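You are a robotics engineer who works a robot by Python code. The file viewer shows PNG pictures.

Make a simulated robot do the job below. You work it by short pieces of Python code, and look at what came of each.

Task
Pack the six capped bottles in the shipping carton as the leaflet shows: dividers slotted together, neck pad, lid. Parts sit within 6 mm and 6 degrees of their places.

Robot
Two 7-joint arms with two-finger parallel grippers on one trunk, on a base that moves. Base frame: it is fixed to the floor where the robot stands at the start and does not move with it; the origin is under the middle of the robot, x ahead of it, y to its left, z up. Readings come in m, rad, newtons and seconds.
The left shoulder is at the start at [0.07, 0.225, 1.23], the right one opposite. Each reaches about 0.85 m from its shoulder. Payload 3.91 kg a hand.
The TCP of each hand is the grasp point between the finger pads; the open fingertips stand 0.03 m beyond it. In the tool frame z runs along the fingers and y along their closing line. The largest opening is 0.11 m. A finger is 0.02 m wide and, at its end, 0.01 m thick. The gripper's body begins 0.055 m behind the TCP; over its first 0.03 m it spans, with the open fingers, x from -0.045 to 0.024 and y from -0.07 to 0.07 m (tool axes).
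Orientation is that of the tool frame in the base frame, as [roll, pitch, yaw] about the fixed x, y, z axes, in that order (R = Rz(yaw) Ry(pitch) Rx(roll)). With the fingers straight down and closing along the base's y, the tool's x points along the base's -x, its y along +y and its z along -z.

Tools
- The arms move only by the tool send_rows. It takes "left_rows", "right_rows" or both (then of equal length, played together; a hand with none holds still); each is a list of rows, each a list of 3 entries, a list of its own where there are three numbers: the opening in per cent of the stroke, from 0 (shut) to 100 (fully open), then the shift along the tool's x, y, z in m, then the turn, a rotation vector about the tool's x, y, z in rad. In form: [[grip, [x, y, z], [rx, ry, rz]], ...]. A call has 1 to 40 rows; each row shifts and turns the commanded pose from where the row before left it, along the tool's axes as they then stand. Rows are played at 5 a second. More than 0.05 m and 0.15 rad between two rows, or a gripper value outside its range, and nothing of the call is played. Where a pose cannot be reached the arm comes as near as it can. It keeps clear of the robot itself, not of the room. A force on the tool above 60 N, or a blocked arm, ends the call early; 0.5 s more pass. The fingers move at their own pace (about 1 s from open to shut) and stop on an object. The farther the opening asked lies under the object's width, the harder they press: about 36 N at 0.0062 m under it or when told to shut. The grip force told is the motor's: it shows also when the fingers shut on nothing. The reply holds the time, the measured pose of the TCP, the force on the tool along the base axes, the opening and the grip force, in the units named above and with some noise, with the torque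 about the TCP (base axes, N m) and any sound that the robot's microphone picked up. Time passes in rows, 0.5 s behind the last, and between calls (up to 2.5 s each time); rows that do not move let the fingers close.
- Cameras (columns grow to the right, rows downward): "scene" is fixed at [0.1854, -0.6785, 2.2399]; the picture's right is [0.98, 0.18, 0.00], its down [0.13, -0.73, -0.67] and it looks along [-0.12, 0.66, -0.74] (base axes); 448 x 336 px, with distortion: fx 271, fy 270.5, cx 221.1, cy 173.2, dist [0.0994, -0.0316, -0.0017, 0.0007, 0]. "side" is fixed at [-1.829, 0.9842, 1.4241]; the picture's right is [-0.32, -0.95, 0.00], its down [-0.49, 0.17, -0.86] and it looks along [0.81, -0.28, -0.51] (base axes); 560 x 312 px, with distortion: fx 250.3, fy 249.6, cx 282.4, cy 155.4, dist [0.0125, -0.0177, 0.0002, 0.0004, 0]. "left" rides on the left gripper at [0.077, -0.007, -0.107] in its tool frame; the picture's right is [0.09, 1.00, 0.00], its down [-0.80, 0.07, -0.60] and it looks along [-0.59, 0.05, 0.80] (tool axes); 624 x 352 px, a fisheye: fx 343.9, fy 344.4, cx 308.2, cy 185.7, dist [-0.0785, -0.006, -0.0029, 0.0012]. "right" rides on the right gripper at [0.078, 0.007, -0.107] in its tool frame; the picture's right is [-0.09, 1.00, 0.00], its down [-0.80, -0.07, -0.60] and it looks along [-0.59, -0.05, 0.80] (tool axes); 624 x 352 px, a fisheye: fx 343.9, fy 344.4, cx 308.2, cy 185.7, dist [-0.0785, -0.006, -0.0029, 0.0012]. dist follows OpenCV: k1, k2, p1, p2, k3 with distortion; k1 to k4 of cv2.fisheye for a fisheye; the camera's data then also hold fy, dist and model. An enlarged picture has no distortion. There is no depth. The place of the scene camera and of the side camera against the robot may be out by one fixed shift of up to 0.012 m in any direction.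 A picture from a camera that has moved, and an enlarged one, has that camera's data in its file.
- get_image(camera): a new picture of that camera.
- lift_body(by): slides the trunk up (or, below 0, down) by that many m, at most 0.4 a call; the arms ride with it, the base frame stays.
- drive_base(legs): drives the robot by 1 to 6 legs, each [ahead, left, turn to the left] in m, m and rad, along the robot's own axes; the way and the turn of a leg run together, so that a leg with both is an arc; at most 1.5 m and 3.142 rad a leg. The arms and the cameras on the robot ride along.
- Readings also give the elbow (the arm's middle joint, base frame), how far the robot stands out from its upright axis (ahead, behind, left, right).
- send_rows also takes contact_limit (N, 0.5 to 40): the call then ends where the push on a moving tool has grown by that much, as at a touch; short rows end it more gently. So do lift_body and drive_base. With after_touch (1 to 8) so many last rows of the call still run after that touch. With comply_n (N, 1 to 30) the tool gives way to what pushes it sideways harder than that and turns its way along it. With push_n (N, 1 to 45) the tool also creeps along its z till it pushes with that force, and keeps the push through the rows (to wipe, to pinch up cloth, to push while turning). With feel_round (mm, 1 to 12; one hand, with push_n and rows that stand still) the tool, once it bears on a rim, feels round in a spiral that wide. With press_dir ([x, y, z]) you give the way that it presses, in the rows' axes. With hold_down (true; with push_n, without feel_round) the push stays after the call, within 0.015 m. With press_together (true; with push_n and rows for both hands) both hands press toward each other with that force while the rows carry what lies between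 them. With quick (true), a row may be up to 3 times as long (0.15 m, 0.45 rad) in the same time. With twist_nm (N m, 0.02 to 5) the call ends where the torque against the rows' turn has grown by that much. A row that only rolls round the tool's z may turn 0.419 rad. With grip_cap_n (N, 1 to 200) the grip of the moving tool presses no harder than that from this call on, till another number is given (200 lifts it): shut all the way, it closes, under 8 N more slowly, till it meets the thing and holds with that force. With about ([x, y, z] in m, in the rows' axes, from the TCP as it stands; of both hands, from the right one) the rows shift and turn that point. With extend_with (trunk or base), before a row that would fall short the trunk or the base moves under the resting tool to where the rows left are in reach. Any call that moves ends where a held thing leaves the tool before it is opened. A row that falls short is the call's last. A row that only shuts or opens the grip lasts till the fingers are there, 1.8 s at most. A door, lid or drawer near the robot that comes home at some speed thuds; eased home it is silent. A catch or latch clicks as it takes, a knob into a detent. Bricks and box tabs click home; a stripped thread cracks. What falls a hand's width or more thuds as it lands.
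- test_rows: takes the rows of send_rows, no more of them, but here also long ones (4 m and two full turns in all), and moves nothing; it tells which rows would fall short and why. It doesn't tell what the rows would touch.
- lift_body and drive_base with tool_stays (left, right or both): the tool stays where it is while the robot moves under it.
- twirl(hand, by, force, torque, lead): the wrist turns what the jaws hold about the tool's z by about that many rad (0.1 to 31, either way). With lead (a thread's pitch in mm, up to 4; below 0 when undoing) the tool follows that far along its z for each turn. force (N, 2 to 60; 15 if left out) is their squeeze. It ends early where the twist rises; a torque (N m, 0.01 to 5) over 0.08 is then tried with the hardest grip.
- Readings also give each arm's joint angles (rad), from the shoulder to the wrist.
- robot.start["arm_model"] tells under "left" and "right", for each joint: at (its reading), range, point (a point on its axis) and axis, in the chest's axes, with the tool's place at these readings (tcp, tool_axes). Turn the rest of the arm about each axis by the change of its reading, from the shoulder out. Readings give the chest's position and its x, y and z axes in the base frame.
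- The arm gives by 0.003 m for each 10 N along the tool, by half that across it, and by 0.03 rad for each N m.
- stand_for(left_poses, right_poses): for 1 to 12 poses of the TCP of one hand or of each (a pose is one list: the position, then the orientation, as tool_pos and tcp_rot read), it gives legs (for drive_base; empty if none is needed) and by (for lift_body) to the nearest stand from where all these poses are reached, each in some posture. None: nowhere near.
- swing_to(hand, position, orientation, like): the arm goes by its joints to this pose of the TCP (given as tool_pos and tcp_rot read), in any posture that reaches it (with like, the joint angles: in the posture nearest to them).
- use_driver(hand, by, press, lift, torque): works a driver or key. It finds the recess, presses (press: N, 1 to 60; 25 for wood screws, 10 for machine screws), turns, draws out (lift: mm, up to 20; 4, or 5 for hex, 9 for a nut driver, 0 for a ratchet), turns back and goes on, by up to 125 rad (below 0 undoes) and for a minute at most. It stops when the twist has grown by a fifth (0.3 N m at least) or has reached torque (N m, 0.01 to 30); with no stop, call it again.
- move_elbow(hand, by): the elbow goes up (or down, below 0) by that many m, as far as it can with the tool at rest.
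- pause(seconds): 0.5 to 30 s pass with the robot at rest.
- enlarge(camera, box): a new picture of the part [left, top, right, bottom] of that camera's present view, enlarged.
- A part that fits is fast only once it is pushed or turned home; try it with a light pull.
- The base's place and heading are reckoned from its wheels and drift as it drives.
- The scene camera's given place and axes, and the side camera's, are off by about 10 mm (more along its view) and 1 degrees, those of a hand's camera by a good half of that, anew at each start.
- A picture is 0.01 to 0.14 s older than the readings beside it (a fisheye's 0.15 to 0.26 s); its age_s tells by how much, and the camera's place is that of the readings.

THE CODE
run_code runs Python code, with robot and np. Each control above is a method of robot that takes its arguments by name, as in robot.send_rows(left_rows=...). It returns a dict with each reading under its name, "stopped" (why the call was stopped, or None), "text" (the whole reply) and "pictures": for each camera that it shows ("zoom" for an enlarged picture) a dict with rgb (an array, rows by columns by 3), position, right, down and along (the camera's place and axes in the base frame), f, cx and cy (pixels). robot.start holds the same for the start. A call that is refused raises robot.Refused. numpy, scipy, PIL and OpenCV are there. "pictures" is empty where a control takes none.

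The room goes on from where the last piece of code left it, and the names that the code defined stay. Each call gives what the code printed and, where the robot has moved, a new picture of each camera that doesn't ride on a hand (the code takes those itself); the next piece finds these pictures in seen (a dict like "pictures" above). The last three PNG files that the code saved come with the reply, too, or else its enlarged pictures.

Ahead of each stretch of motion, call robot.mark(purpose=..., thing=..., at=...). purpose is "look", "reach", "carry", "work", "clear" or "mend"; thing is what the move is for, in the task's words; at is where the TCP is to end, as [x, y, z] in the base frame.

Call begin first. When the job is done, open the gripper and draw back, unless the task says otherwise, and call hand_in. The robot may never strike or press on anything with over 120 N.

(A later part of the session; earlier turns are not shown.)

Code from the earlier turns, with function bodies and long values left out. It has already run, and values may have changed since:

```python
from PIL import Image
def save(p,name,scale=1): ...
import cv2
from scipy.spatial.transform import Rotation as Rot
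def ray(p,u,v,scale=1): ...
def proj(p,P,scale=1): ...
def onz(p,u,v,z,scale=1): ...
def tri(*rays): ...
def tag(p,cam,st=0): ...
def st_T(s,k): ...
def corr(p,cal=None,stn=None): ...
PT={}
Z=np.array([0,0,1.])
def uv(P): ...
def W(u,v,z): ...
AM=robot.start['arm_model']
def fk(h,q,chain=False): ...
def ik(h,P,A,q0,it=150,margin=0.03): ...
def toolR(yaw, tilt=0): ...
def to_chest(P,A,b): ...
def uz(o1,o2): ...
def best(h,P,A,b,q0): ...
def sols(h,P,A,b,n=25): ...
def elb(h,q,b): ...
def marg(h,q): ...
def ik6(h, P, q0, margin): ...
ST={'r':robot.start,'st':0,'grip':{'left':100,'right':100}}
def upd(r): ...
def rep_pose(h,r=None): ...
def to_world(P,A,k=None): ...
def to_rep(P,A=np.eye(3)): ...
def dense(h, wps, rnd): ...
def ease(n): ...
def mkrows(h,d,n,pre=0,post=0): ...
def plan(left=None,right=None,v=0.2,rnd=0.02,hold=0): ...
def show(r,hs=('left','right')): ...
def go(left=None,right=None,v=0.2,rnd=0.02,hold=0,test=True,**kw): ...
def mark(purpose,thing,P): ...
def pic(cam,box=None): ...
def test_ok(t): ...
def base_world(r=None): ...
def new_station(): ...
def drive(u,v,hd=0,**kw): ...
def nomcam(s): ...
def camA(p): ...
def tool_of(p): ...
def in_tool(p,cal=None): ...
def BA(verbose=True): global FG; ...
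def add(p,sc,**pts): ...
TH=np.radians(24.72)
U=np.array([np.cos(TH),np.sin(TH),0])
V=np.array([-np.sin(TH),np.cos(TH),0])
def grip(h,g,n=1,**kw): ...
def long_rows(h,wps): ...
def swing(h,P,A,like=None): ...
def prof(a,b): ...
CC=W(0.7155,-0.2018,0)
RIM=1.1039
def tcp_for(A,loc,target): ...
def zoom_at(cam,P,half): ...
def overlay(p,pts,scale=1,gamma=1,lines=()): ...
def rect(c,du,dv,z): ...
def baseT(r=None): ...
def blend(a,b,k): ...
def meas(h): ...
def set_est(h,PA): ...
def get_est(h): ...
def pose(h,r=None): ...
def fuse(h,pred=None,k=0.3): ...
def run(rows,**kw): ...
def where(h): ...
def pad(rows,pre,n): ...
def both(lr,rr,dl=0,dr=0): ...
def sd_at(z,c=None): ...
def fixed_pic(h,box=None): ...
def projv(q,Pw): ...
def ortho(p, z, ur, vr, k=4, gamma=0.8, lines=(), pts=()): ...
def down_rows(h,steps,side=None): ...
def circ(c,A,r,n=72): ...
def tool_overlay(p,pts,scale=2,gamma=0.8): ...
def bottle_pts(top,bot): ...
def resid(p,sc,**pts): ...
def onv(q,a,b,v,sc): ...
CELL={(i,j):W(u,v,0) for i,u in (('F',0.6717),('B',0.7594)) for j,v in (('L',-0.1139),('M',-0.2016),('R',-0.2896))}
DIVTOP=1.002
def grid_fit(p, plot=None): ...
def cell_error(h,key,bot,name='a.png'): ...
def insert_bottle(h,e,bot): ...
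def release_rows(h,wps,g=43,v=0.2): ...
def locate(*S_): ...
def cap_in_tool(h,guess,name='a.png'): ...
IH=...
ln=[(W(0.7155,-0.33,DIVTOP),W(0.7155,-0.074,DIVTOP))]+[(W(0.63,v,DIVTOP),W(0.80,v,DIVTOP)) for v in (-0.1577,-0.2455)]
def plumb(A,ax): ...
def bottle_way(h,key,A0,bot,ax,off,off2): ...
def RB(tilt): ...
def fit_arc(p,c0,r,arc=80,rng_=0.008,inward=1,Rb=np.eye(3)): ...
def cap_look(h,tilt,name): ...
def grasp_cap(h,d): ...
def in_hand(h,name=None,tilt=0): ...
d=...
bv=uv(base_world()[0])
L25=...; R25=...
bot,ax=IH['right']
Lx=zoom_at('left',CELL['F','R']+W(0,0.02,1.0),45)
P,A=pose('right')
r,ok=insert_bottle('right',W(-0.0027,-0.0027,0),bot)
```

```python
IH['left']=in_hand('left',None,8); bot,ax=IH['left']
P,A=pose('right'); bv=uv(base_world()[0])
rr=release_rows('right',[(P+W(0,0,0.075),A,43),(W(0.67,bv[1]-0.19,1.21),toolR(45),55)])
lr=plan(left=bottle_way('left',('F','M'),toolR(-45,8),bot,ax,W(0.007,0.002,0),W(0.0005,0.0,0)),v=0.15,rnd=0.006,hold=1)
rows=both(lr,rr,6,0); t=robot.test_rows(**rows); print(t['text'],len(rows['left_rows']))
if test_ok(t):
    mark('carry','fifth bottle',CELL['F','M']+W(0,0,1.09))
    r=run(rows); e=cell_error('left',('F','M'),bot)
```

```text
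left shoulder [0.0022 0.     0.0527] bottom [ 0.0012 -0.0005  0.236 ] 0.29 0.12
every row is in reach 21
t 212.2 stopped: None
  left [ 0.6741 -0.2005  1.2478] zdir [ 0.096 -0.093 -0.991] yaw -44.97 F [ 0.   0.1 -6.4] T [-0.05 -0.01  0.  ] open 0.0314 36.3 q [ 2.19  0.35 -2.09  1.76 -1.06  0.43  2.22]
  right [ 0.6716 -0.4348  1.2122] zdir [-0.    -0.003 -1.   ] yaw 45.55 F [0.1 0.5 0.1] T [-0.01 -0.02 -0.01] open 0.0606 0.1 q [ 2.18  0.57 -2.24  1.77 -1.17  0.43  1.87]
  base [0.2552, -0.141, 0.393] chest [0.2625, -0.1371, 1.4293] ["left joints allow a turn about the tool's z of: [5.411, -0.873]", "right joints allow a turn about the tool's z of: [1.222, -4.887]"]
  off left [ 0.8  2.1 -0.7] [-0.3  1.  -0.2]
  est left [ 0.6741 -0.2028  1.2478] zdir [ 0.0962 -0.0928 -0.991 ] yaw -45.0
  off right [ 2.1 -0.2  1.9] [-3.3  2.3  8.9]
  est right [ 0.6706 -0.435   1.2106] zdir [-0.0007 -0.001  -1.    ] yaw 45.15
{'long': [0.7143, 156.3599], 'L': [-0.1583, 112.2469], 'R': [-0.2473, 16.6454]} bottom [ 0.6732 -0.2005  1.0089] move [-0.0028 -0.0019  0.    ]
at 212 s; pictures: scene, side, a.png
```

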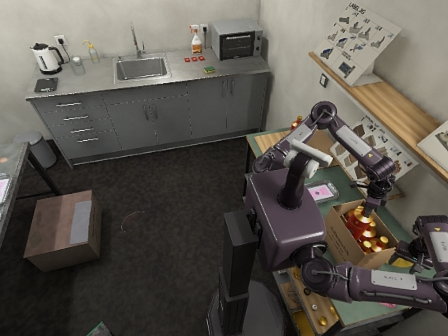

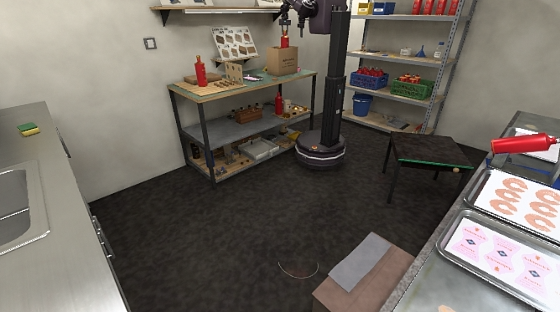

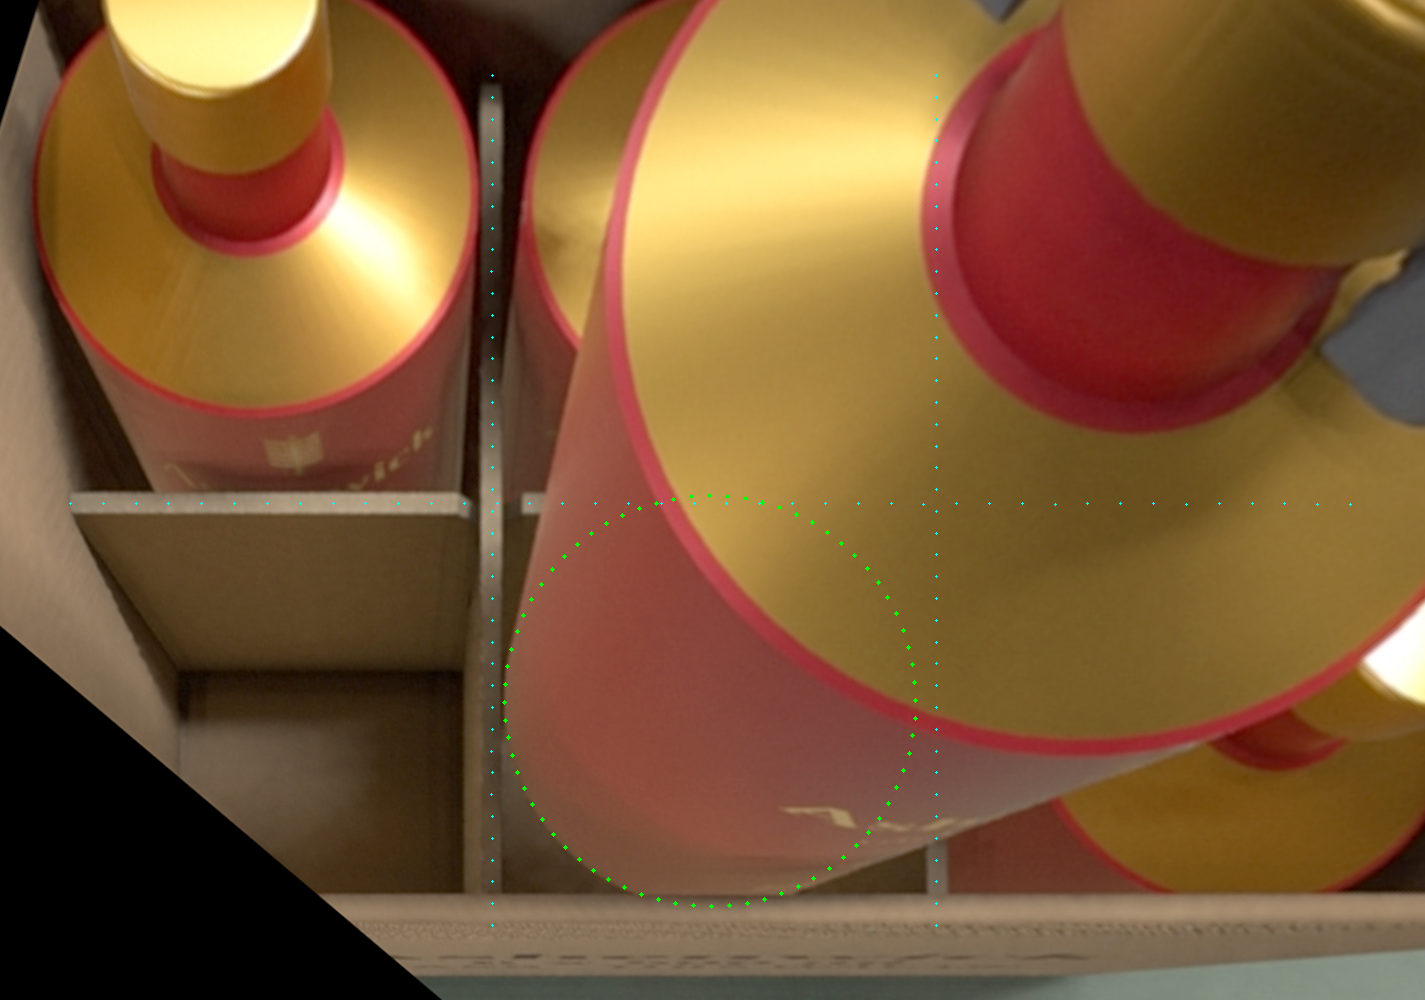

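```python
r,ok=insert_bottle('left',W(-0.0026,-0.0019,0),bot); print(ok)
def frame(zd,xd):
    z=W(*zd); z=z/np.linalg.norm(z); x=W(*xd); x=x-z*(x@z); x/=np.linalg.norm(x); return np.array([x,np.cross(z,x),z]).T
for trunk in (1.43,1.3,1.15):
  for bv_ in (0.45,0.6):
    b=[0.185,bv_,0,trunk]
    for nm,P_,A_ in (('col cam front',W(0.699,0.382,0.941),frame((0,1,0),(-1,0,0))),('row cam up',W(0.655,0.382,0.985),frame((0,1,0),(0,0,1)))):
        ss=sols('right',P_,A_,b,14); ss.sort(key=lambda q:-marg('right',q)); print(trunk,bv_,nm,len(ss))
        for q in ss[:3]: print('    ',q.round(2),'elbow',elb('right',q,b).round(2),'j5',(fk('right',q,True)[2][4]+[b[0],b[1],b[3]]).round(3))
```

```text
t 213.8 stopped: None
  left [ 0.6702 -0.2055  1.2269] zdir [ 0.096 -0.093 -0.991] yaw -44.97 F [-0.2 -0.2 -5.8] T [-0.01  0.02 -0.02] open 0.0314 35.8 q [ 2.15  0.34 -2.1   1.77 -1.04  0.38  2.23]
  base [0.2552, -0.141, 0.393] chest [0.2628, -0.1373, 1.4293] ["left joints allow a turn about the tool's z of: [5.411, -0.873]"]
  off left [ 0.3 -0.8 -0.9] [-0.4  0.   0.7]
  est left [ 0.6716 -0.2049  1.2275] zdir [ 0.0962 -0.0929 -0.991 ] yaw -44.99
t 216.0 stopped: None
  left [ 0.6734 -0.2044  1.0977] zdir [ 0.096 -0.093 -0.991] yaw -44.97 F [ 1.1  0.4 -5.2] T [-0.01 -0.   -0.03] open 0.0314 36.0 q [ 1.89  0.28 -2.22  1.69 -0.88  0.15  2.21]
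  base [0.2552, -0.141, 0.393] chest [0.2632, -0.1364, 1.4295] ["left joints allow a turn about the tool's z of: [5.411, -1.047]"]
  off left [1.9 0.4 0.8] [0.5 0.7 0.2]
  est left [ 0.6722 -0.2048  1.0972] zdir [ 0.096  -0.0927 -0.9911] yaw -44.99
t 217.8 stopped: stopped in row 7 (left hand): the force on the tool changed by as much as was asked; the commanded pose now lies on the row's line, as far along as the tool got
  left [ 0.6715 -0.2046  1.0888] zdir [ 0.095 -0.09  -0.991] yaw -45.08 F [-0.6 -1.1 -6.6] T [-0.03 -0.01 -0.01] open 0.0314 36.0 q [ 1.88  0.27 -2.24  1.69 -0.85  0.15  2.21]
  base [0.2552, -0.141, 0.393] chest [0.2643, -0.1362, 1.4282] ["left joints allow a turn about the tool's z of: [5.411, -1.047]", "stopped in row 7 (left hand): the force on the tool changed by as much as was asked; the commanded pose now lies on the row's line, as far along as the tool got"]
  off left [-0.2 -0.5  7.5] [ 1.3  1.6 -0.9]
  est left [ 0.672  -0.2053  1.0887] zdir [ 0.0943 -0.0916 -0.9913] yaw -45.04
bottom [ 0.6698 -0.2032  0.8507]
True
1.43 0.45 col cam front 0
1.43 0.45 row cam up 8
     [ 0.79  0.54 -1.84  0.9   0.61  1.16 -1.92] elbow [0.44 0.09 1.24] j5 [0.59  0.162 1.009]
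     [ 0.69  0.56 -1.35  0.93 -0.5   1.16 -2.8 ] elbow [0.42 0.08 1.23] j5 [0.632 0.162 1.05 ]
     [ 0.7   0.39 -1.12  0.63 -1.15  1.11  2.92] elbow [0.44 0.13 1.22] j5 [0.67  0.159 1.05 ]
1.43 0.6 col cam front 0
1.43 0.6 row cam up 10
     [ 0.74  0.71 -1.57  0.76 -0.09  1.52 -2.48] elbow [0.41 0.19 1.25] j5 [0.609 0.188 1.044]
     [ 0.73  0.71 -1.58  0.76  0.08  1.52 -2.34] elbow [0.41 0.19 1.25] j5 [0.601 0.188 1.037]
     [ 0.72  0.71 -1.59  0.76  0.2   1.52 -2.23] elbow [0.41 0.19 1.25] j5 [0.596 0.188 1.031]
1.3 0.45 col cam front 7
     [ 0.8   0.66 -1.3   1.13 -0.46  1.08  2.12] elbow [0.43 0.05 1.13] j5 [0.664 0.157 0.997]
     [ 0.71  0.53 -0.94  0.94 -1.08  0.95  1.64] elbow [0.44 0.09 1.1 ] j5 [0.695 0.149 1.002]
     [ 1.08  0.5  -2.26  0.91  1.16  0.92 -2.93] elbow [0.49 0.09 1.16] j5 [0.641 0.147 0.929]
1.3 0.45 row cam up 5
     [ 0.95  0.89 -1.64  1.49  0.08  0.96 -2.18] elbow [0.42 0.   1.18] j5 [0.605 0.149 1.02 ]
     [ 1.03  0.88 -1.8   1.49  0.25  0.95 -2.07] elbow [0.43 0.01 1.19] j5 [0.601 0.149 1.015]
     [ 0.76  0.87 -1.32  1.49 -0.28  0.95 -2.41] elbow [0.4  0.01 1.15] j5 [0.614 0.149 1.031]
1.3 0.6 col cam front 9
     [ 0.96  0.72 -1.48  0.78 -0.92  1.48  1.68] elbow [0.45 0.19 1.16] j5 [0.691 0.185 1.015]
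     [ 0.76  0.6  -1.53  0.59  1.2   1.61 -2.73] elbow [0.43 0.22 1.11] j5 [0.63  0.195 0.911]
     [ 0.75  0.6  -1.51  0.58  1.21  1.62 -2.71] elbow [0.43 0.22 1.11] j5 [0.631 0.196 0.91 ]
1.3 0.6 row cam up 9
     [ 1.03  1.05 -1.85  1.3   0.53  1.29 -1.85] elbow [0.39 0.12 1.21] j5 [0.586 0.171 1.005]
     [ 0.9   1.08 -1.56  1.34 -0.02  1.31 -2.25] elbow [0.38 0.12 1.2 ] j5 [0.599 0.173 1.03 ]
     [ 1.09  0.96 -2.06  1.2   0.99  1.24 -1.49] elbow [0.41 0.14 1.21] j5 [0.584 0.168 0.979]
1.15 0.45 col cam front 8
     [ 0.77  0.83 -0.94  1.53 -0.66  0.86  2.3 ] elbow [0.41 0.01 1.  ] j5 [0.661 0.143 0.983]
     [ 0.58  0.6  -0.47  1.42 -1.2   0.65  1.99] elbow [0.41 0.06 0.95] j5 [0.681 0.133 0.983]
     [ 0.55  0.51 -0.34  1.38 -1.34  0.56  1.91] elbow [0.41 0.08 0.93] j5 [0.686 0.128 0.979]
1.15 0.45 row cam up 9
     [ 0.65  0.96 -0.8   1.8  -0.6   0.78 -2.27] elbow [ 0.37 -0.01  1.01] j5 [0.615 0.139 1.019]
     [ 0.81  1.04 -1.05  1.82 -0.38  0.81 -2.16] elbow [ 0.38 -0.03  1.04] j5 [0.61  0.141 1.015]
     [ 1.4   1.08 -1.87  1.82  0.21  0.83 -1.85] elbow [ 0.41 -0.03  1.12] j5 [0.602 0.141 1.   ]
1.15 0.6 col cam front 9
     [ 0.94  1.09 -1.19  1.38 -0.6   1.26  2.28] elbow [0.38 0.12 1.06] j5 [0.653 0.169 0.995]
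     [ 0.9   1.06 -1.1   1.36 -0.76  1.24  2.17] elbow [0.38 0.12 1.06] j5 [0.659 0.168 1.   ]
     [ 0.88  1.04 -1.03  1.33 -0.87  1.22  2.09] elbow [0.39 0.12 1.05] j5 [0.664 0.167 1.002]
1.15 0.6 row cam up 8
     [ 1.39  1.32 -1.85  1.68  0.19  1.21 -1.84] elbow [0.34 0.09 1.13] j5 [0.587 0.166 1.004]
     [ 0.69  1.25 -0.88  1.65 -0.57  1.19 -2.31] elbow [0.33 0.09 1.07] j5 [0.604 0.164 1.032]
     [ 0.68  1.25 -0.86  1.65 -0.59  1.18 -2.33] elbow [0.33 0.09 1.07] j5 [0.605 0.164 1.033]
at 218 s; pictures: scene, side
```

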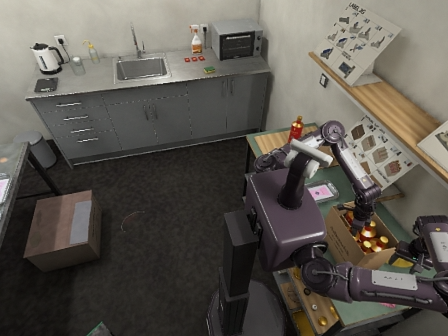

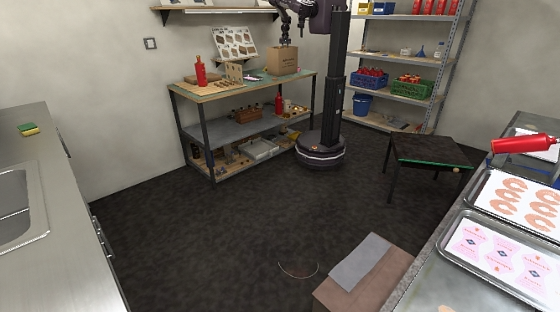

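```python
P,A=pose('left'); bv=uv(base_world()[0])
mark('clear','fifth bottle',W(0.70,bv[1]+0.19,1.21))
r=run(release_rows('left',[(P+W(0,0,0.075),A,43),(W(0.70,bv[1]+0.19,1.21),toolR(-45,8),52)]))
Lc=pic('left',[60,0,480,250]); save(Lc,'a.png',1.6)
mark('reach','last bottle and neck pad',W(0.8047,0.659,1.094))
r=drive(0.185,0.48)
for h in ('left','right'): fuse(h,None,0.5); where(h)
L26=pic('left'); R26=pic('right')
names=['capBR','pad_top_F','pad_top_B','pad_bot_F','board_FR','board_FL','board_BL','table_BL','lid_top_FR','lid_top_BL','lid_top_BR']
Image.fromarray(overlay(L26,[PT[n] for n in names],2,0.9)).save('b.png'); Image.fromarray(overlay(R26,[PT[n] for n in names],2,0.9)).save('c.png')
```

```text
t 221.8 stopped: None
  left [ 0.7002 -0.0532  1.2114] zdir [ 0.097 -0.098 -0.99 ] yaw -45.11 F [ 0.1 -0.5 -0.5] T [ 0.01 -0.04 -0.01] open 0.0565 0.0 q [ 2.13  0.72 -2.19  1.78 -1.12  0.32  1.83]
  base [0.2552, -0.141, 0.393] chest [0.2619, -0.1363, 1.4292] ["left joints allow a turn about the tool's z of: [4.887, -1.222]"]
  off left [0.4 1.2 0.7] [ 0.7  1.7 -1.5]
  est left [ 0.7001 -0.0546  1.2102] zdir [ 0.0979 -0.0982 -0.9903] yaw -45.03
t 226.4 stopped: None
  left [0.7052 0.6896 1.2121] zdir [ 0.106 -0.097 -0.99 ] yaw -44.15 F [0.2 0.  0.2] T [ 0.03 -0.01  0.02] open 0.0565 0.0 q [ 2.13  0.72 -2.19  1.78 -1.11  0.31  1.84]
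  right [0.6849 0.3089 1.2133] zdir [-0.001 -0.002 -1.   ] yaw 46.46 F [ 0.2  0.1 -0.5] T [ 0.04 -0.01 -0.03] open 0.0606 0.1 q [ 2.18  0.57 -2.24  1.77 -1.17  0.42  1.87]
  base [-0.0298, 0.5385, 0.415] chest [-0.0225, 0.5405, 1.4283] []
  base uv [0.1848 0.4918 0.    ] 0.19248943287322676
  est left [0.7058 0.689  1.2109] zdir [ 0.1048 -0.0958 -0.9899] yaw -44.08
  est right [0.6853 0.3082 1.2127] zdir [-0.0018 -0.0021 -1.    ] yaw 46.49
at 226 s; pictures: scene, side, a.png, b.png, c.png
```

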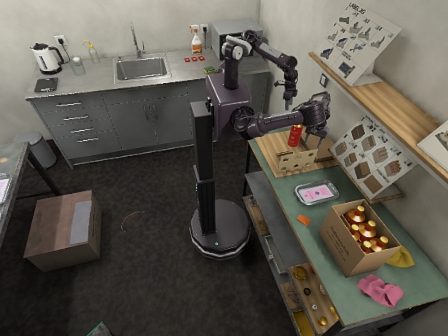

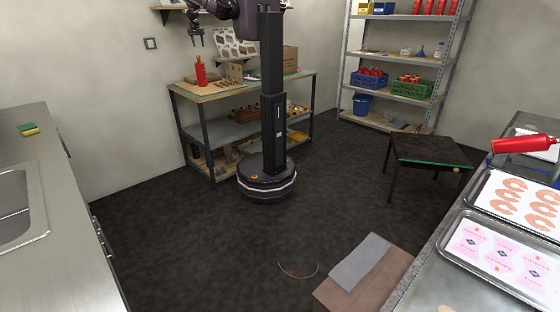

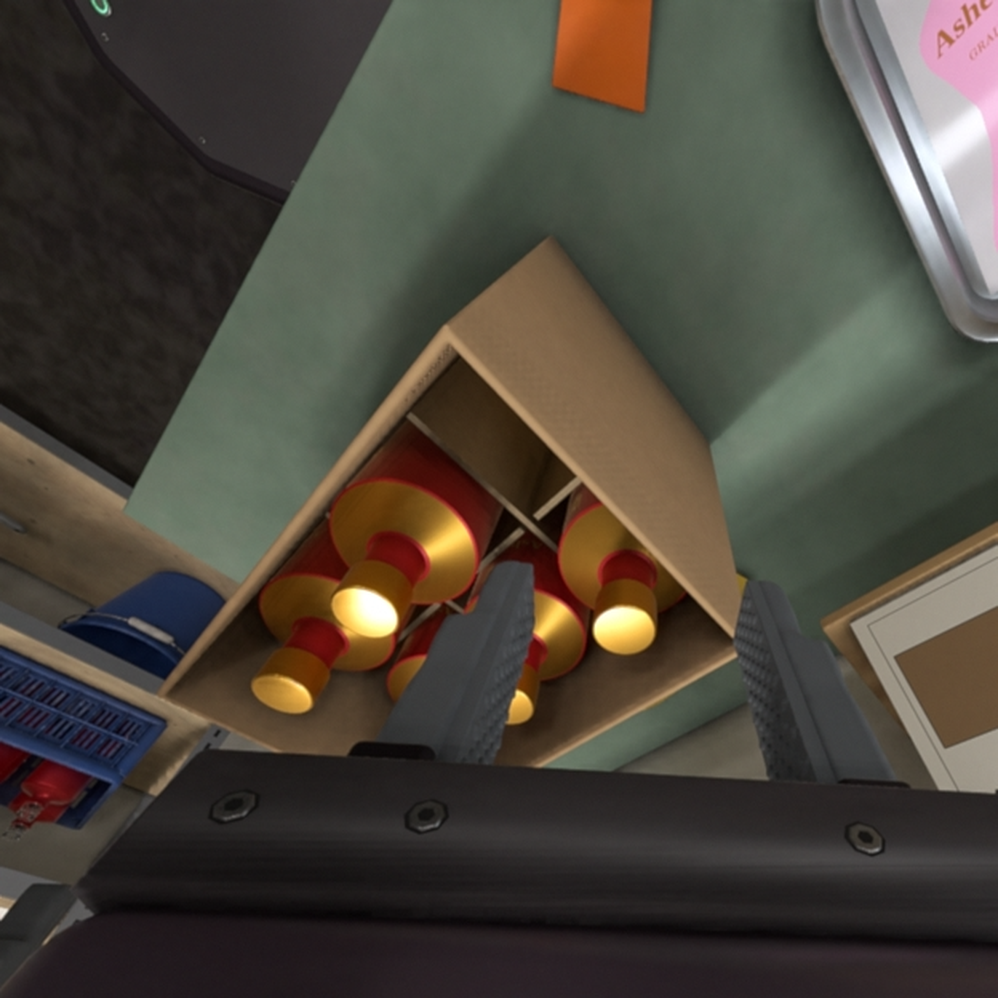

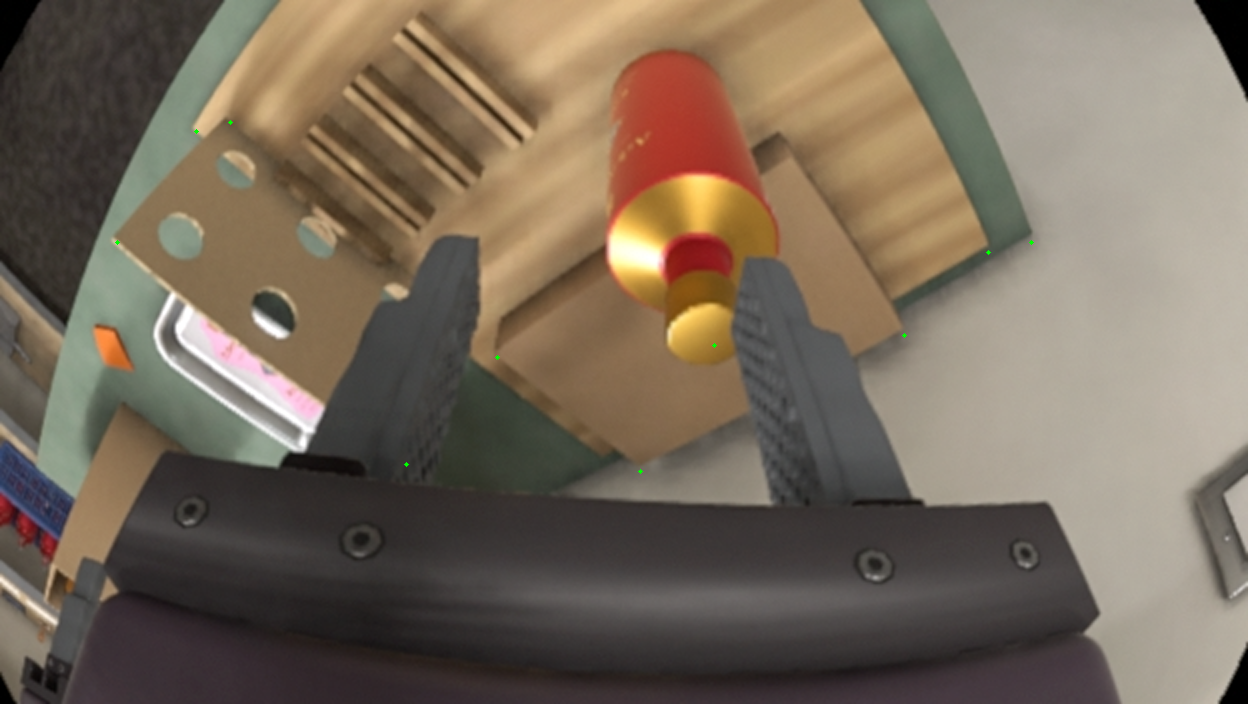

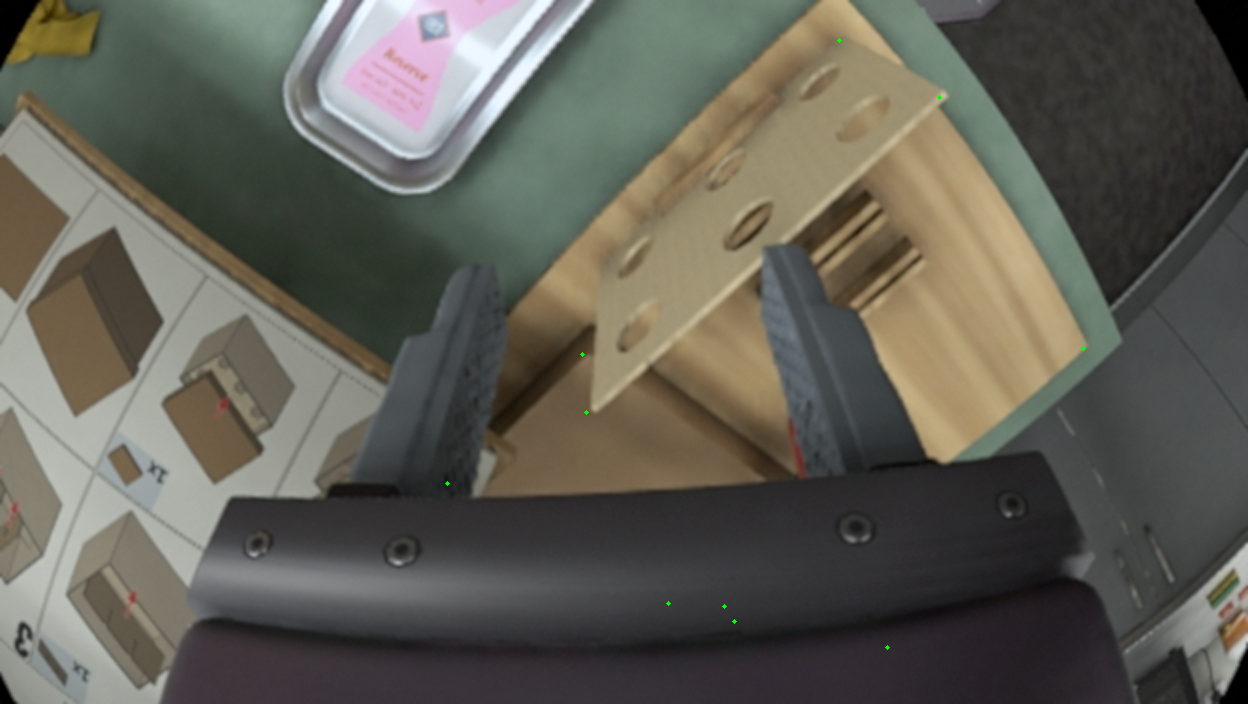

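```python
print({k:uv(v).round(4).tolist() for k,v in PT.items()})
print(ST['r']['text'])
```

```text
{'c_top_FL': [0.626, -0.0694, 1.1036], 'c_top_BL': [0.8041, -0.0687, 1.1038], 'c_top_BR': [0.8043, -0.3353, 1.1039], 'c_bot_FL': [0.626, -0.0696, 0.8479], 'c_bot_FR': [0.6258, -0.335, 0.8478], 'pad_top_F': [0.571, 0.404, 1.0242], 'pad_top_B': [0.8273, 0.4032, 1.0243], 'pad_bot_F': [0.5718, 0.4039, 0.8559], 'long_top_F': [0.5711, 0.5691, 1.006], 'long_bot_F': [0.5723, 0.5689, 0.8558], 's1_top_F': [0.6156, 0.5137, 1.0059], 's1_bot_F': [0.616, 0.5141, 0.8558], 's1_top_B': [0.7836, 0.5135, 1.006], 's2_top_F': [0.6153, 0.4586, 1.0059], 's2_top_B': [0.7833, 0.4582, 1.006], 'board_FR': [0.5494, 0.3738, 0.8554], 'board_FL': [0.5489, 0.8143, 0.8556], 'board_BL': [1.0684, 0.8131, 0.8556], 'table_BL': [1.0927, 0.8606, 0.8475], 'table_FR': [0.5031, -0.5192, 0.8476], 'capBL': [0.8045, 0.7608, 1.101], 'capML': [0.7042, 0.7597, 1.101], 'capFL': [0.6038, 0.7598, 1.1009], 'capBR': [0.8046, 0.6593, 1.101], 'capMR': [0.7033, 0.6577, 1.101], 'c_top_FR': [0.6258, -0.3351, 1.1039], 'c_bot_BL': [0.8041, -0.0687, 0.8477], 'c_bot_BR': [0.8042, -0.3352, 0.8477], 'long_top_B': [0.8276, 0.5688, 1.006], 'lid_top_FR': [0.871, 0.428, 0.8981], 'lid_bot_FR': [0.8725, 0.428, 0.8558], 'lid_top_BL': [1.0629, 0.708, 0.8981], 'shelf_FL': [0.8957, 0.3956, 1.016], 'shelf_FR': [0.8932, -0.0535, 1.0177], 'table_FL': [0.488, 0.8664, 0.8477], 'capFR': [0.6041, 0.6595, 1.101], 'lid_top_BR': [1.0631, 0.4265, 0.8981], 'hl_bot_L': [0.7117, -0.0882, 1.1421], 'hl_s1': [0.7134, -0.1665, 1.2129], 'hl_s2': [0.7086, -0.2587, 1.2182]}
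time_s: 226.4
left_tool_pos: [0.368, 0.928, 1.2121]
left_tcp_rot: [3.137, 0.144, 2.782]
left_force: [0.2, 0.1, 0.2]
left_torque: [0.03, 0.0, 0.02]
left_opening: 0.0565
left_gripper_force: 0.0
left_joint angles: [2.133, 0.721, -2.19, 1.784, -1.114, 0.314, 1.836]
left_elbow: [0.0582, 1.0283, 1.5467]
right_tool_pos: [0.5017, 0.5709, 1.2133]
right_tcp_rot: [-3.141, -0.002, -1.919]
right_force: [0.1, 0.2, -0.5]
right_torque: [0.04, 0.01, -0.03]
right_opening: 0.0606
right_gripper_force: 0.1
right_joint angles: [2.176, 0.572, -2.244, 1.768, -1.168, 0.424, 1.871]
right_elbow: [0.3872, 0.3138, 1.5692]
trunk travel left (down, up): [-0.924, 0.016]
robot x, y, heading: [-0.0298, 0.5385, 0.415]
stands out: [0.571, 0.265, 0.489, 0.455]
chest position: [-0.0225, 0.5405, 1.4283]
chest axes: [[0.9157, 0.4017, -0.0044], [-0.4017, 0.9158, 0.0009], [0.0044, 0.001, 1.0]]
at 226 s; pictures: none, as the robot has not moved
```

```python
locate((L26,2,{'capBR':(703,333),'pad_top_F':(112,239),'board_FR':(193,127),'board_BL':(989,245),'table_BL':(1031,234),'lid_top_FR':(497,351),'lid_top_BL':(903,329),'lid_top_BR':(641,464)}),
       (R26,2,{'pad_top_F':(946,96),'pad_top_B':(593,411),'board_FL':(1087,347)}))
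L27=pic('left'); R27=pic('right')
names=['capBR','pad_top_F','pad_top_B','pad_bot_F','board_FR','board_FL','board_BL','table_BL','lid_top_FR','lid_top_BL','lid_top_BR','lid_bot_FR','shelf_FL','shelf_FR']
Image.fromarray(overlay(L27,[PT[n] for n in names],2,0.7)).save('a.png')
Image.fromarray(overlay(R27,[PT[n] for n in names],2,0.7)).save('b.png')
save(pic('scene'),'c.png',2.5)
print(uv(base_world()[0]),np.degrees(base_world()[1]-TH))
```

```text
left capBR [2.  2.4 0.5]
   left pad_top_F [-0.   0.9 -1.1]
   left board_FR [ 0.7  0.1 -0.2]
   left board_BL [ 0.1 -0.1  0.1]
   left table_BL [0.8 0.7 1. ]
   left lid_top_FR [-0.2 -1.4  1. ]
   left lid_top_BL [0.4 2.  0.2]
   left lid_top_BR [ 1.1 -1.5  2.3]
   right pad_top_F [-1.2 -0.8 -0.2]
   right pad_top_B [-1.1  0.3 -0.6]
   right board_FL [-2.  -0.9 -0.7]
station 9 [-0.0039 -0.0116  0.0147] was [-0.008  -0.0145  0.0198]
  est left [0.7117 0.6872 1.2109] zdir [ 0.1043 -0.0963 -0.9899] yaw -44.37
  est right [0.6892 0.3066 1.2127] zdir [-0.0019 -0.0021 -1.    ] yaw 46.19
[0.1897 0.4927 0.    ] -0.10063547246774814
at 226 s; pictures: a.png, b.png, c.png
```

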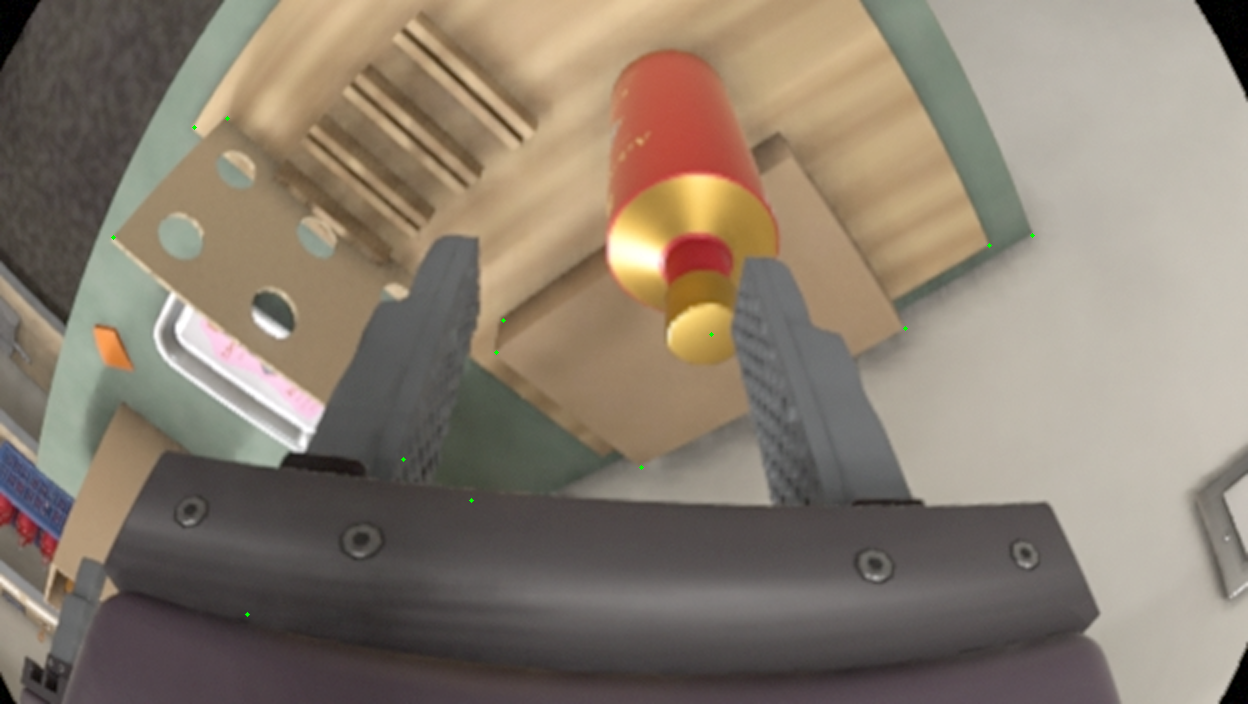

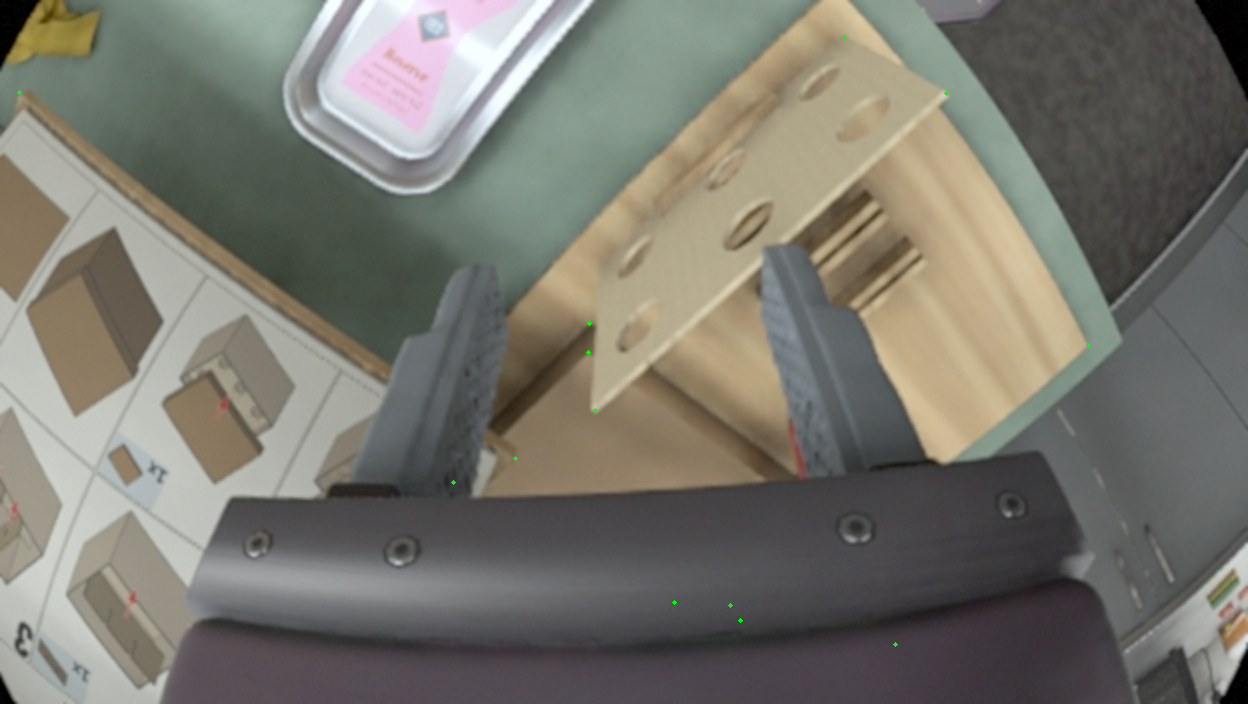

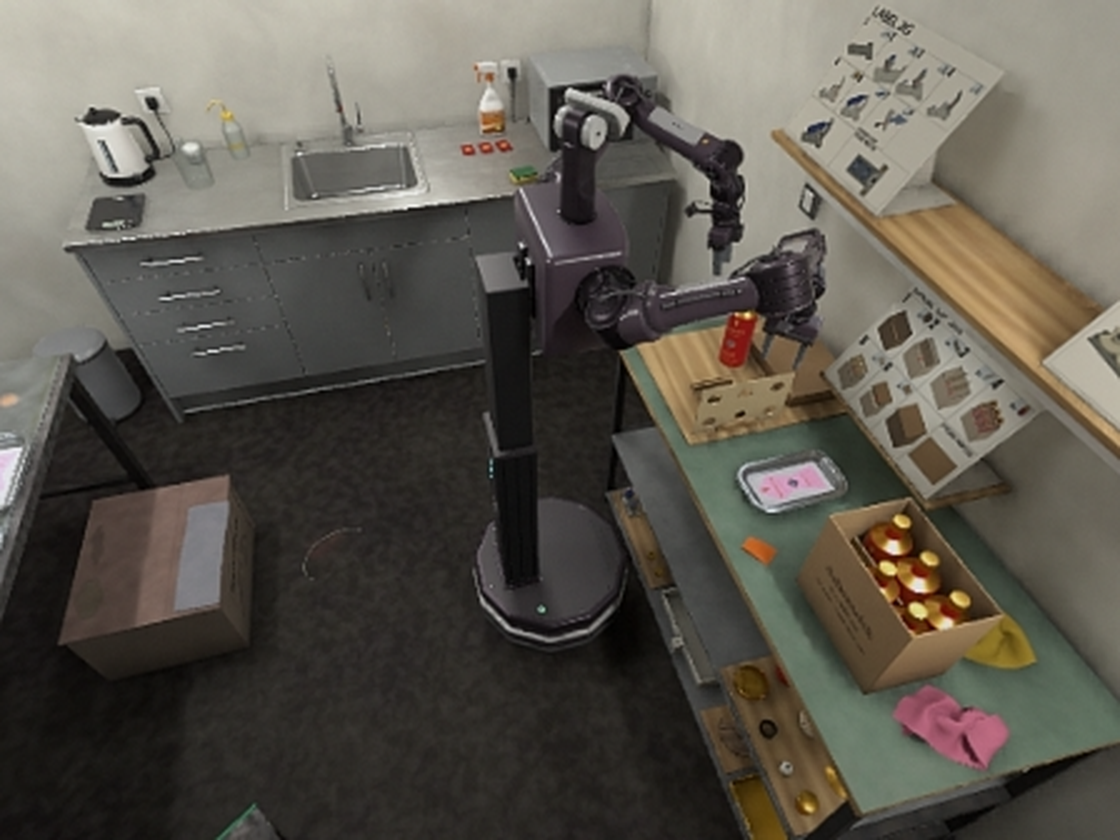

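```python
Ap=frame((0,1,0),(-1,0,0))
b=[0.1897,0.4927,-0.1,1.428]
qR=np.array(ST['r']['right_joint angles'])
print(np.array(AM['right']['range']).round(2).tolist())
for tz in (1.428,1.38,1.33,1.28):
    b[3]=tz
    for P_ in (W(0.611,0.33,0.941),W(0.611,0.381,0.941)):
        q,e=best('right',P_,Ap,b,[0.8,0.6,-1.3,1.0,-0.5,1.1,2.1]); print(tz,q.round(2),round(e,4),elb('right',q,b),round(marg('right',q),2))
b[3]=1.428
wp=[(W(0.65,0.29,1.12),Rot.from_rotvec(U*np.radians(45)).as_matrix()@toolR(15)),(W(0.611,0.31,0.99),Ap),(W(0.611,0.33,0.941),Ap),(W(0.611,0.381,0.941),Ap)]
print(robot.test_rows(**long_rows('right',wp))['text'])
p,a,pts,axs=fk('right',qR,True); print((pts-p)@a)
```

```text
[[-1.15, 2.97], [-0.4, 2.57], [-2.57, 2.57], [0.03, 2.51], [-1.47, 1.47], [-2.01, 2.01], [-3.0, 3.0]]
1.428 [ 0.64  0.66 -1.48  0.83 -0.39  1.39  1.88] 0.0001 [0.4055 0.0972 1.2289] 0.62
1.428 [ 0.61  0.62 -1.44  0.9  -0.39  1.27  1.89] 0.0001 [0.405  0.1082 1.2197] 0.74
1.38 [ 0.63  0.82 -1.38  1.1  -0.45  1.27  1.91] 0.0 [0.3876 0.0599 1.2047] 0.74
1.38 [ 0.59  0.76 -1.33  1.16 -0.43  1.15  1.93] 0.0 [0.3886 0.0728 1.1913] 0.86
1.33 [ 0.6   0.95 -1.27  1.32 -0.48  1.18  1.97] 0.0001 [0.3684 0.0333 1.1757] 0.83
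1.33 [ 0.57  0.88 -1.23  1.37 -0.45  1.06  2.  ] 0.0001 [0.3722 0.0467 1.1598] 0.95
1.28 [ 0.56  1.05 -1.15  1.5  -0.49  1.12  2.06] 0.0 [0.3506 0.0143 1.1446] 0.89
1.28 [ 0.54  0.97 -1.13  1.55 -0.46  0.99  2.09] 0.0 [0.3575 0.0275 1.127 ] 0.91
every row is in reach
[[ 0.2718  0.3257 -0.2157]
 [ 0.3226  0.2774 -0.2153]
 [ 0.315   0.1985 -0.2579]
 [ 0.2785  0.0133 -0.352 ]
 [ 0.009   0.0296 -0.2584]
 [-0.0001  0.0001 -0.19  ]
 [-0.0001  0.     -0.135 ]]
at 226 s; pictures: scene, side
```

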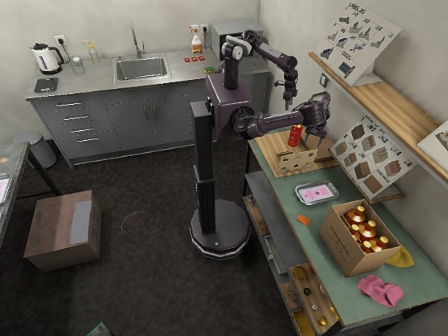

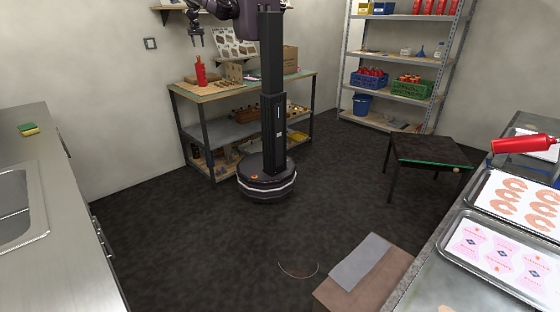

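```python
Lz=pic('left',[60,120,190,240]); Rz=pic('right',[120,0,320,110]); Sz=zoom_at('scene',W(0.72,0.22,0.87),40)
save(Lz,'a.png',1.5); save(Rz,'b.png',1.5); save(Sz,'c.png',2)
print(Lz['rgb'].shape,Rz['rgb'].shape,Sz['rgb'].shape)
b=[0.1897,0.4927,-0.1,1.428]
def chain(h,q,b): return np.array([uv(W(b[0],b[1],b[3])+Rot.from_rotvec([0,0,TH+np.radians(b[2])]).apply(x)) for x in fk(h,q,True)[2]])
q=qR.copy(); prev=pose('right')
for w in wp:
    for f in np.linspace(0,1,11)[1:]:
        P_,A_=blend(prev,w,f); q,e=best('right',P_,A_,b,q)
    prev=w; print(q.round(2),round(e,4)); print(chain('right',q,b)[3:].round(3).tolist())
```

```text
(624, 624, 3) (624, 624, 3) (333, 448, 3)
[ 1.75  1.13 -2.17  1.77 -0.61  0.61  2.09] 0.0
[[0.398, 0.001, 1.442], [0.62, 0.134, 1.32], [0.65, 0.156, 1.254], [0.65, 0.195, 1.216]]
[ 0.7   0.86 -1.66  1.1   0.24  1.32  2.43] 0.0
[[0.391, 0.052, 1.265], [0.556, 0.101, 1.037], [0.611, 0.12, 0.99], [0.611, 0.175, 0.99]]
[ 0.63  0.67 -1.63  0.86  0.24  1.38  2.4 ] 0.0002
[[0.4, 0.094, 1.228], [0.557, 0.126, 0.991], [0.611, 0.14, 0.941], [0.611, 0.195, 0.941]]
[ 0.64  0.63 -1.66  0.93  0.24  1.27  2.39] 0.0
[[0.407, 0.105, 1.224], [0.559, 0.169, 0.99], [0.611, 0.191, 0.941], [0.611, 0.246, 0.941]]
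at 226 s; pictures: a.png, b.png, c.png
```

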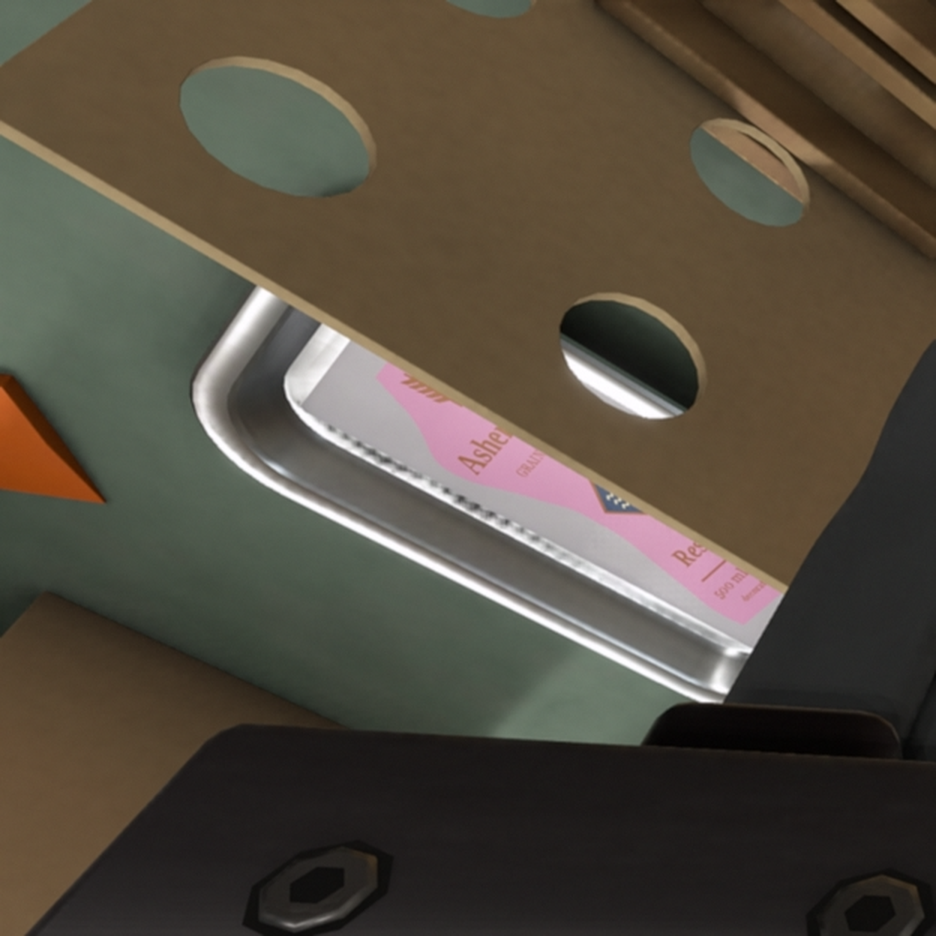

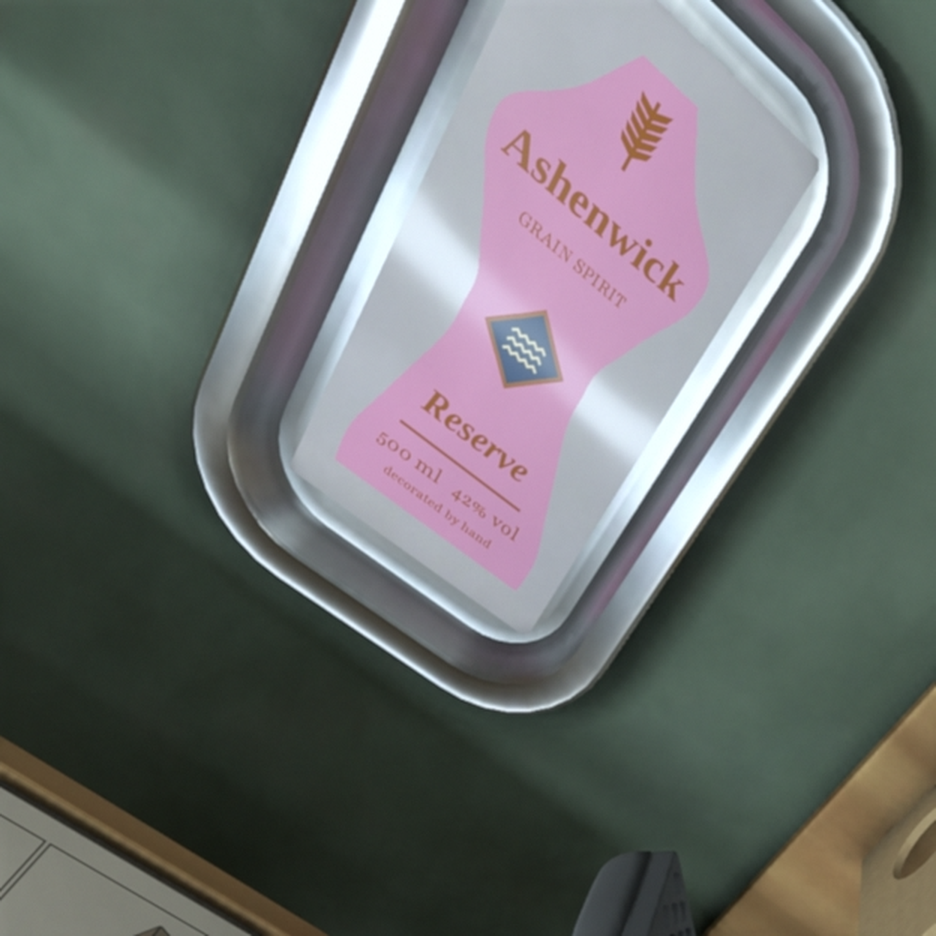

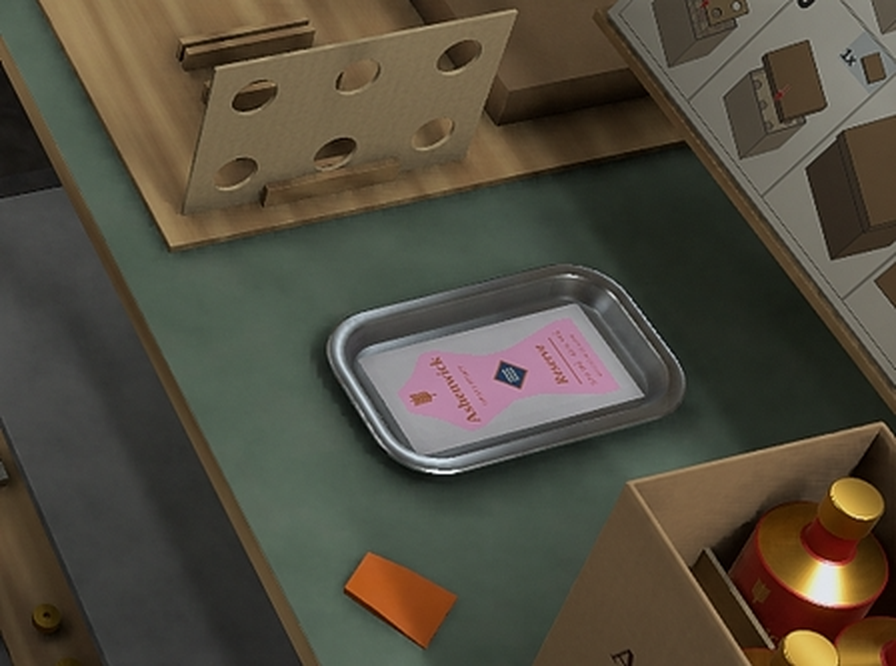

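```python
ql,qr,qs=corr(Lz),corr(Rz),corr(Sz)
for z in (0.865,0.875,0.885,0.895):
    print(z,'L right edge',[uv(onz(ql,*a,z,1.5))[:2].round(3).tolist() for a in ((300,504),(680,689))],'R right edge',[uv(onz(qr,*a,z,1.5))[:2].round(3).tolist() for a in ((349,2),(213,360))],
      'R left edge',[uv(onz(qr,*a,z,1.5))[:2].round(3).tolist() for a in ((865,290),(625,645))],'S left',[uv(onz(qs,*a,z,2))[:2].round(3).tolist() for a in ((370,309),(540,268))],'S front',[uv(onz(qs,*a,z,2))[:2].round(3).tolist() for a in ((331,367),(375,442))])
# the pad face, straightened, from both hands
def face(p,v0,ur=(0.555,0.845),zr=(0.85,1.04),k=4,gamma=0.7,holes=True):
    us=np.arange(ur[0],ur[1],0.001/k); zs=np.arange(zr[1],zr[0],-0.001/k)
    Pw=zs[:,None,None]*Z+us[None,:,None]*U+v0*V; x,y=projv(corr(p),Pw)
    im=cv2.remap(p['rgb'].astype('uint8'),x.astype('float32'),y.astype('float32'),cv2.INTER_CUBIC); im=(np.clip((im/255.)**gamma,0,1)*255).astype('uint8')
    px=lambda u,z:(int(round((u-ur[0])*1000*k)),int(round((zr[1]-z)*1000*k)))
    for u in (0.611,0.699,0.787):
        for z in (0.897,0.985):
            for t in np.linspace(0,6.283,36): cv2.circle(im,px(u+0.01875*np.cos(t),z+0.01875*np.sin(t)),1,(0,255,255),-1)
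    cv2.rectangle(im,px(0.571,1.025),px(0.827,0.857),(0,255,0),1)
    return im
Lp=pic('left',[40,40,230,230]); Rp=pic('right',[280,0,490,215])
Image.fromarray(face(Lp,0.406)).save('a.png'); Image.fromarray(face(Rp,0.402)).save('b.png')
```

```text
0.865 L right edge [[0.674, 0.1], [0.833, 0.11]] R right edge [[0.71, 0.105], [0.826, 0.112]] R left edge [[0.665, 0.265], [0.814, 0.271]] S left [[0.671, 0.265], [0.822, 0.269]] S front [[0.616, 0.219], [0.617, 0.145]]
0.875 L right edge [[0.673, 0.115], [0.829, 0.125]] R right edge [[0.708, 0.108], [0.821, 0.115]] R left edge [[0.664, 0.265], [0.81, 0.27]] S left [[0.666, 0.258], [0.815, 0.262]] S front [[0.611, 0.213], [0.612, 0.139]]
0.885 L right edge [[0.673, 0.13], [0.825, 0.139]] R right edge [[0.707, 0.112], [0.817, 0.118]] R left edge [[0.663, 0.264], [0.806, 0.27]] S left [[0.66, 0.251], [0.808, 0.255]] S front [[0.606, 0.206], [0.607, 0.133]]
0.895 L right edge [[0.672, 0.145], [0.82, 0.154]] R right edge [[0.705, 0.115], [0.813, 0.121]] R left edge [[0.663, 0.264], [0.802, 0.269]] S left [[0.654, 0.244], [0.801, 0.247]] S front [[0.6, 0.199], [0.601, 0.127]]
at 226 s; pictures: a.png, b.png
```

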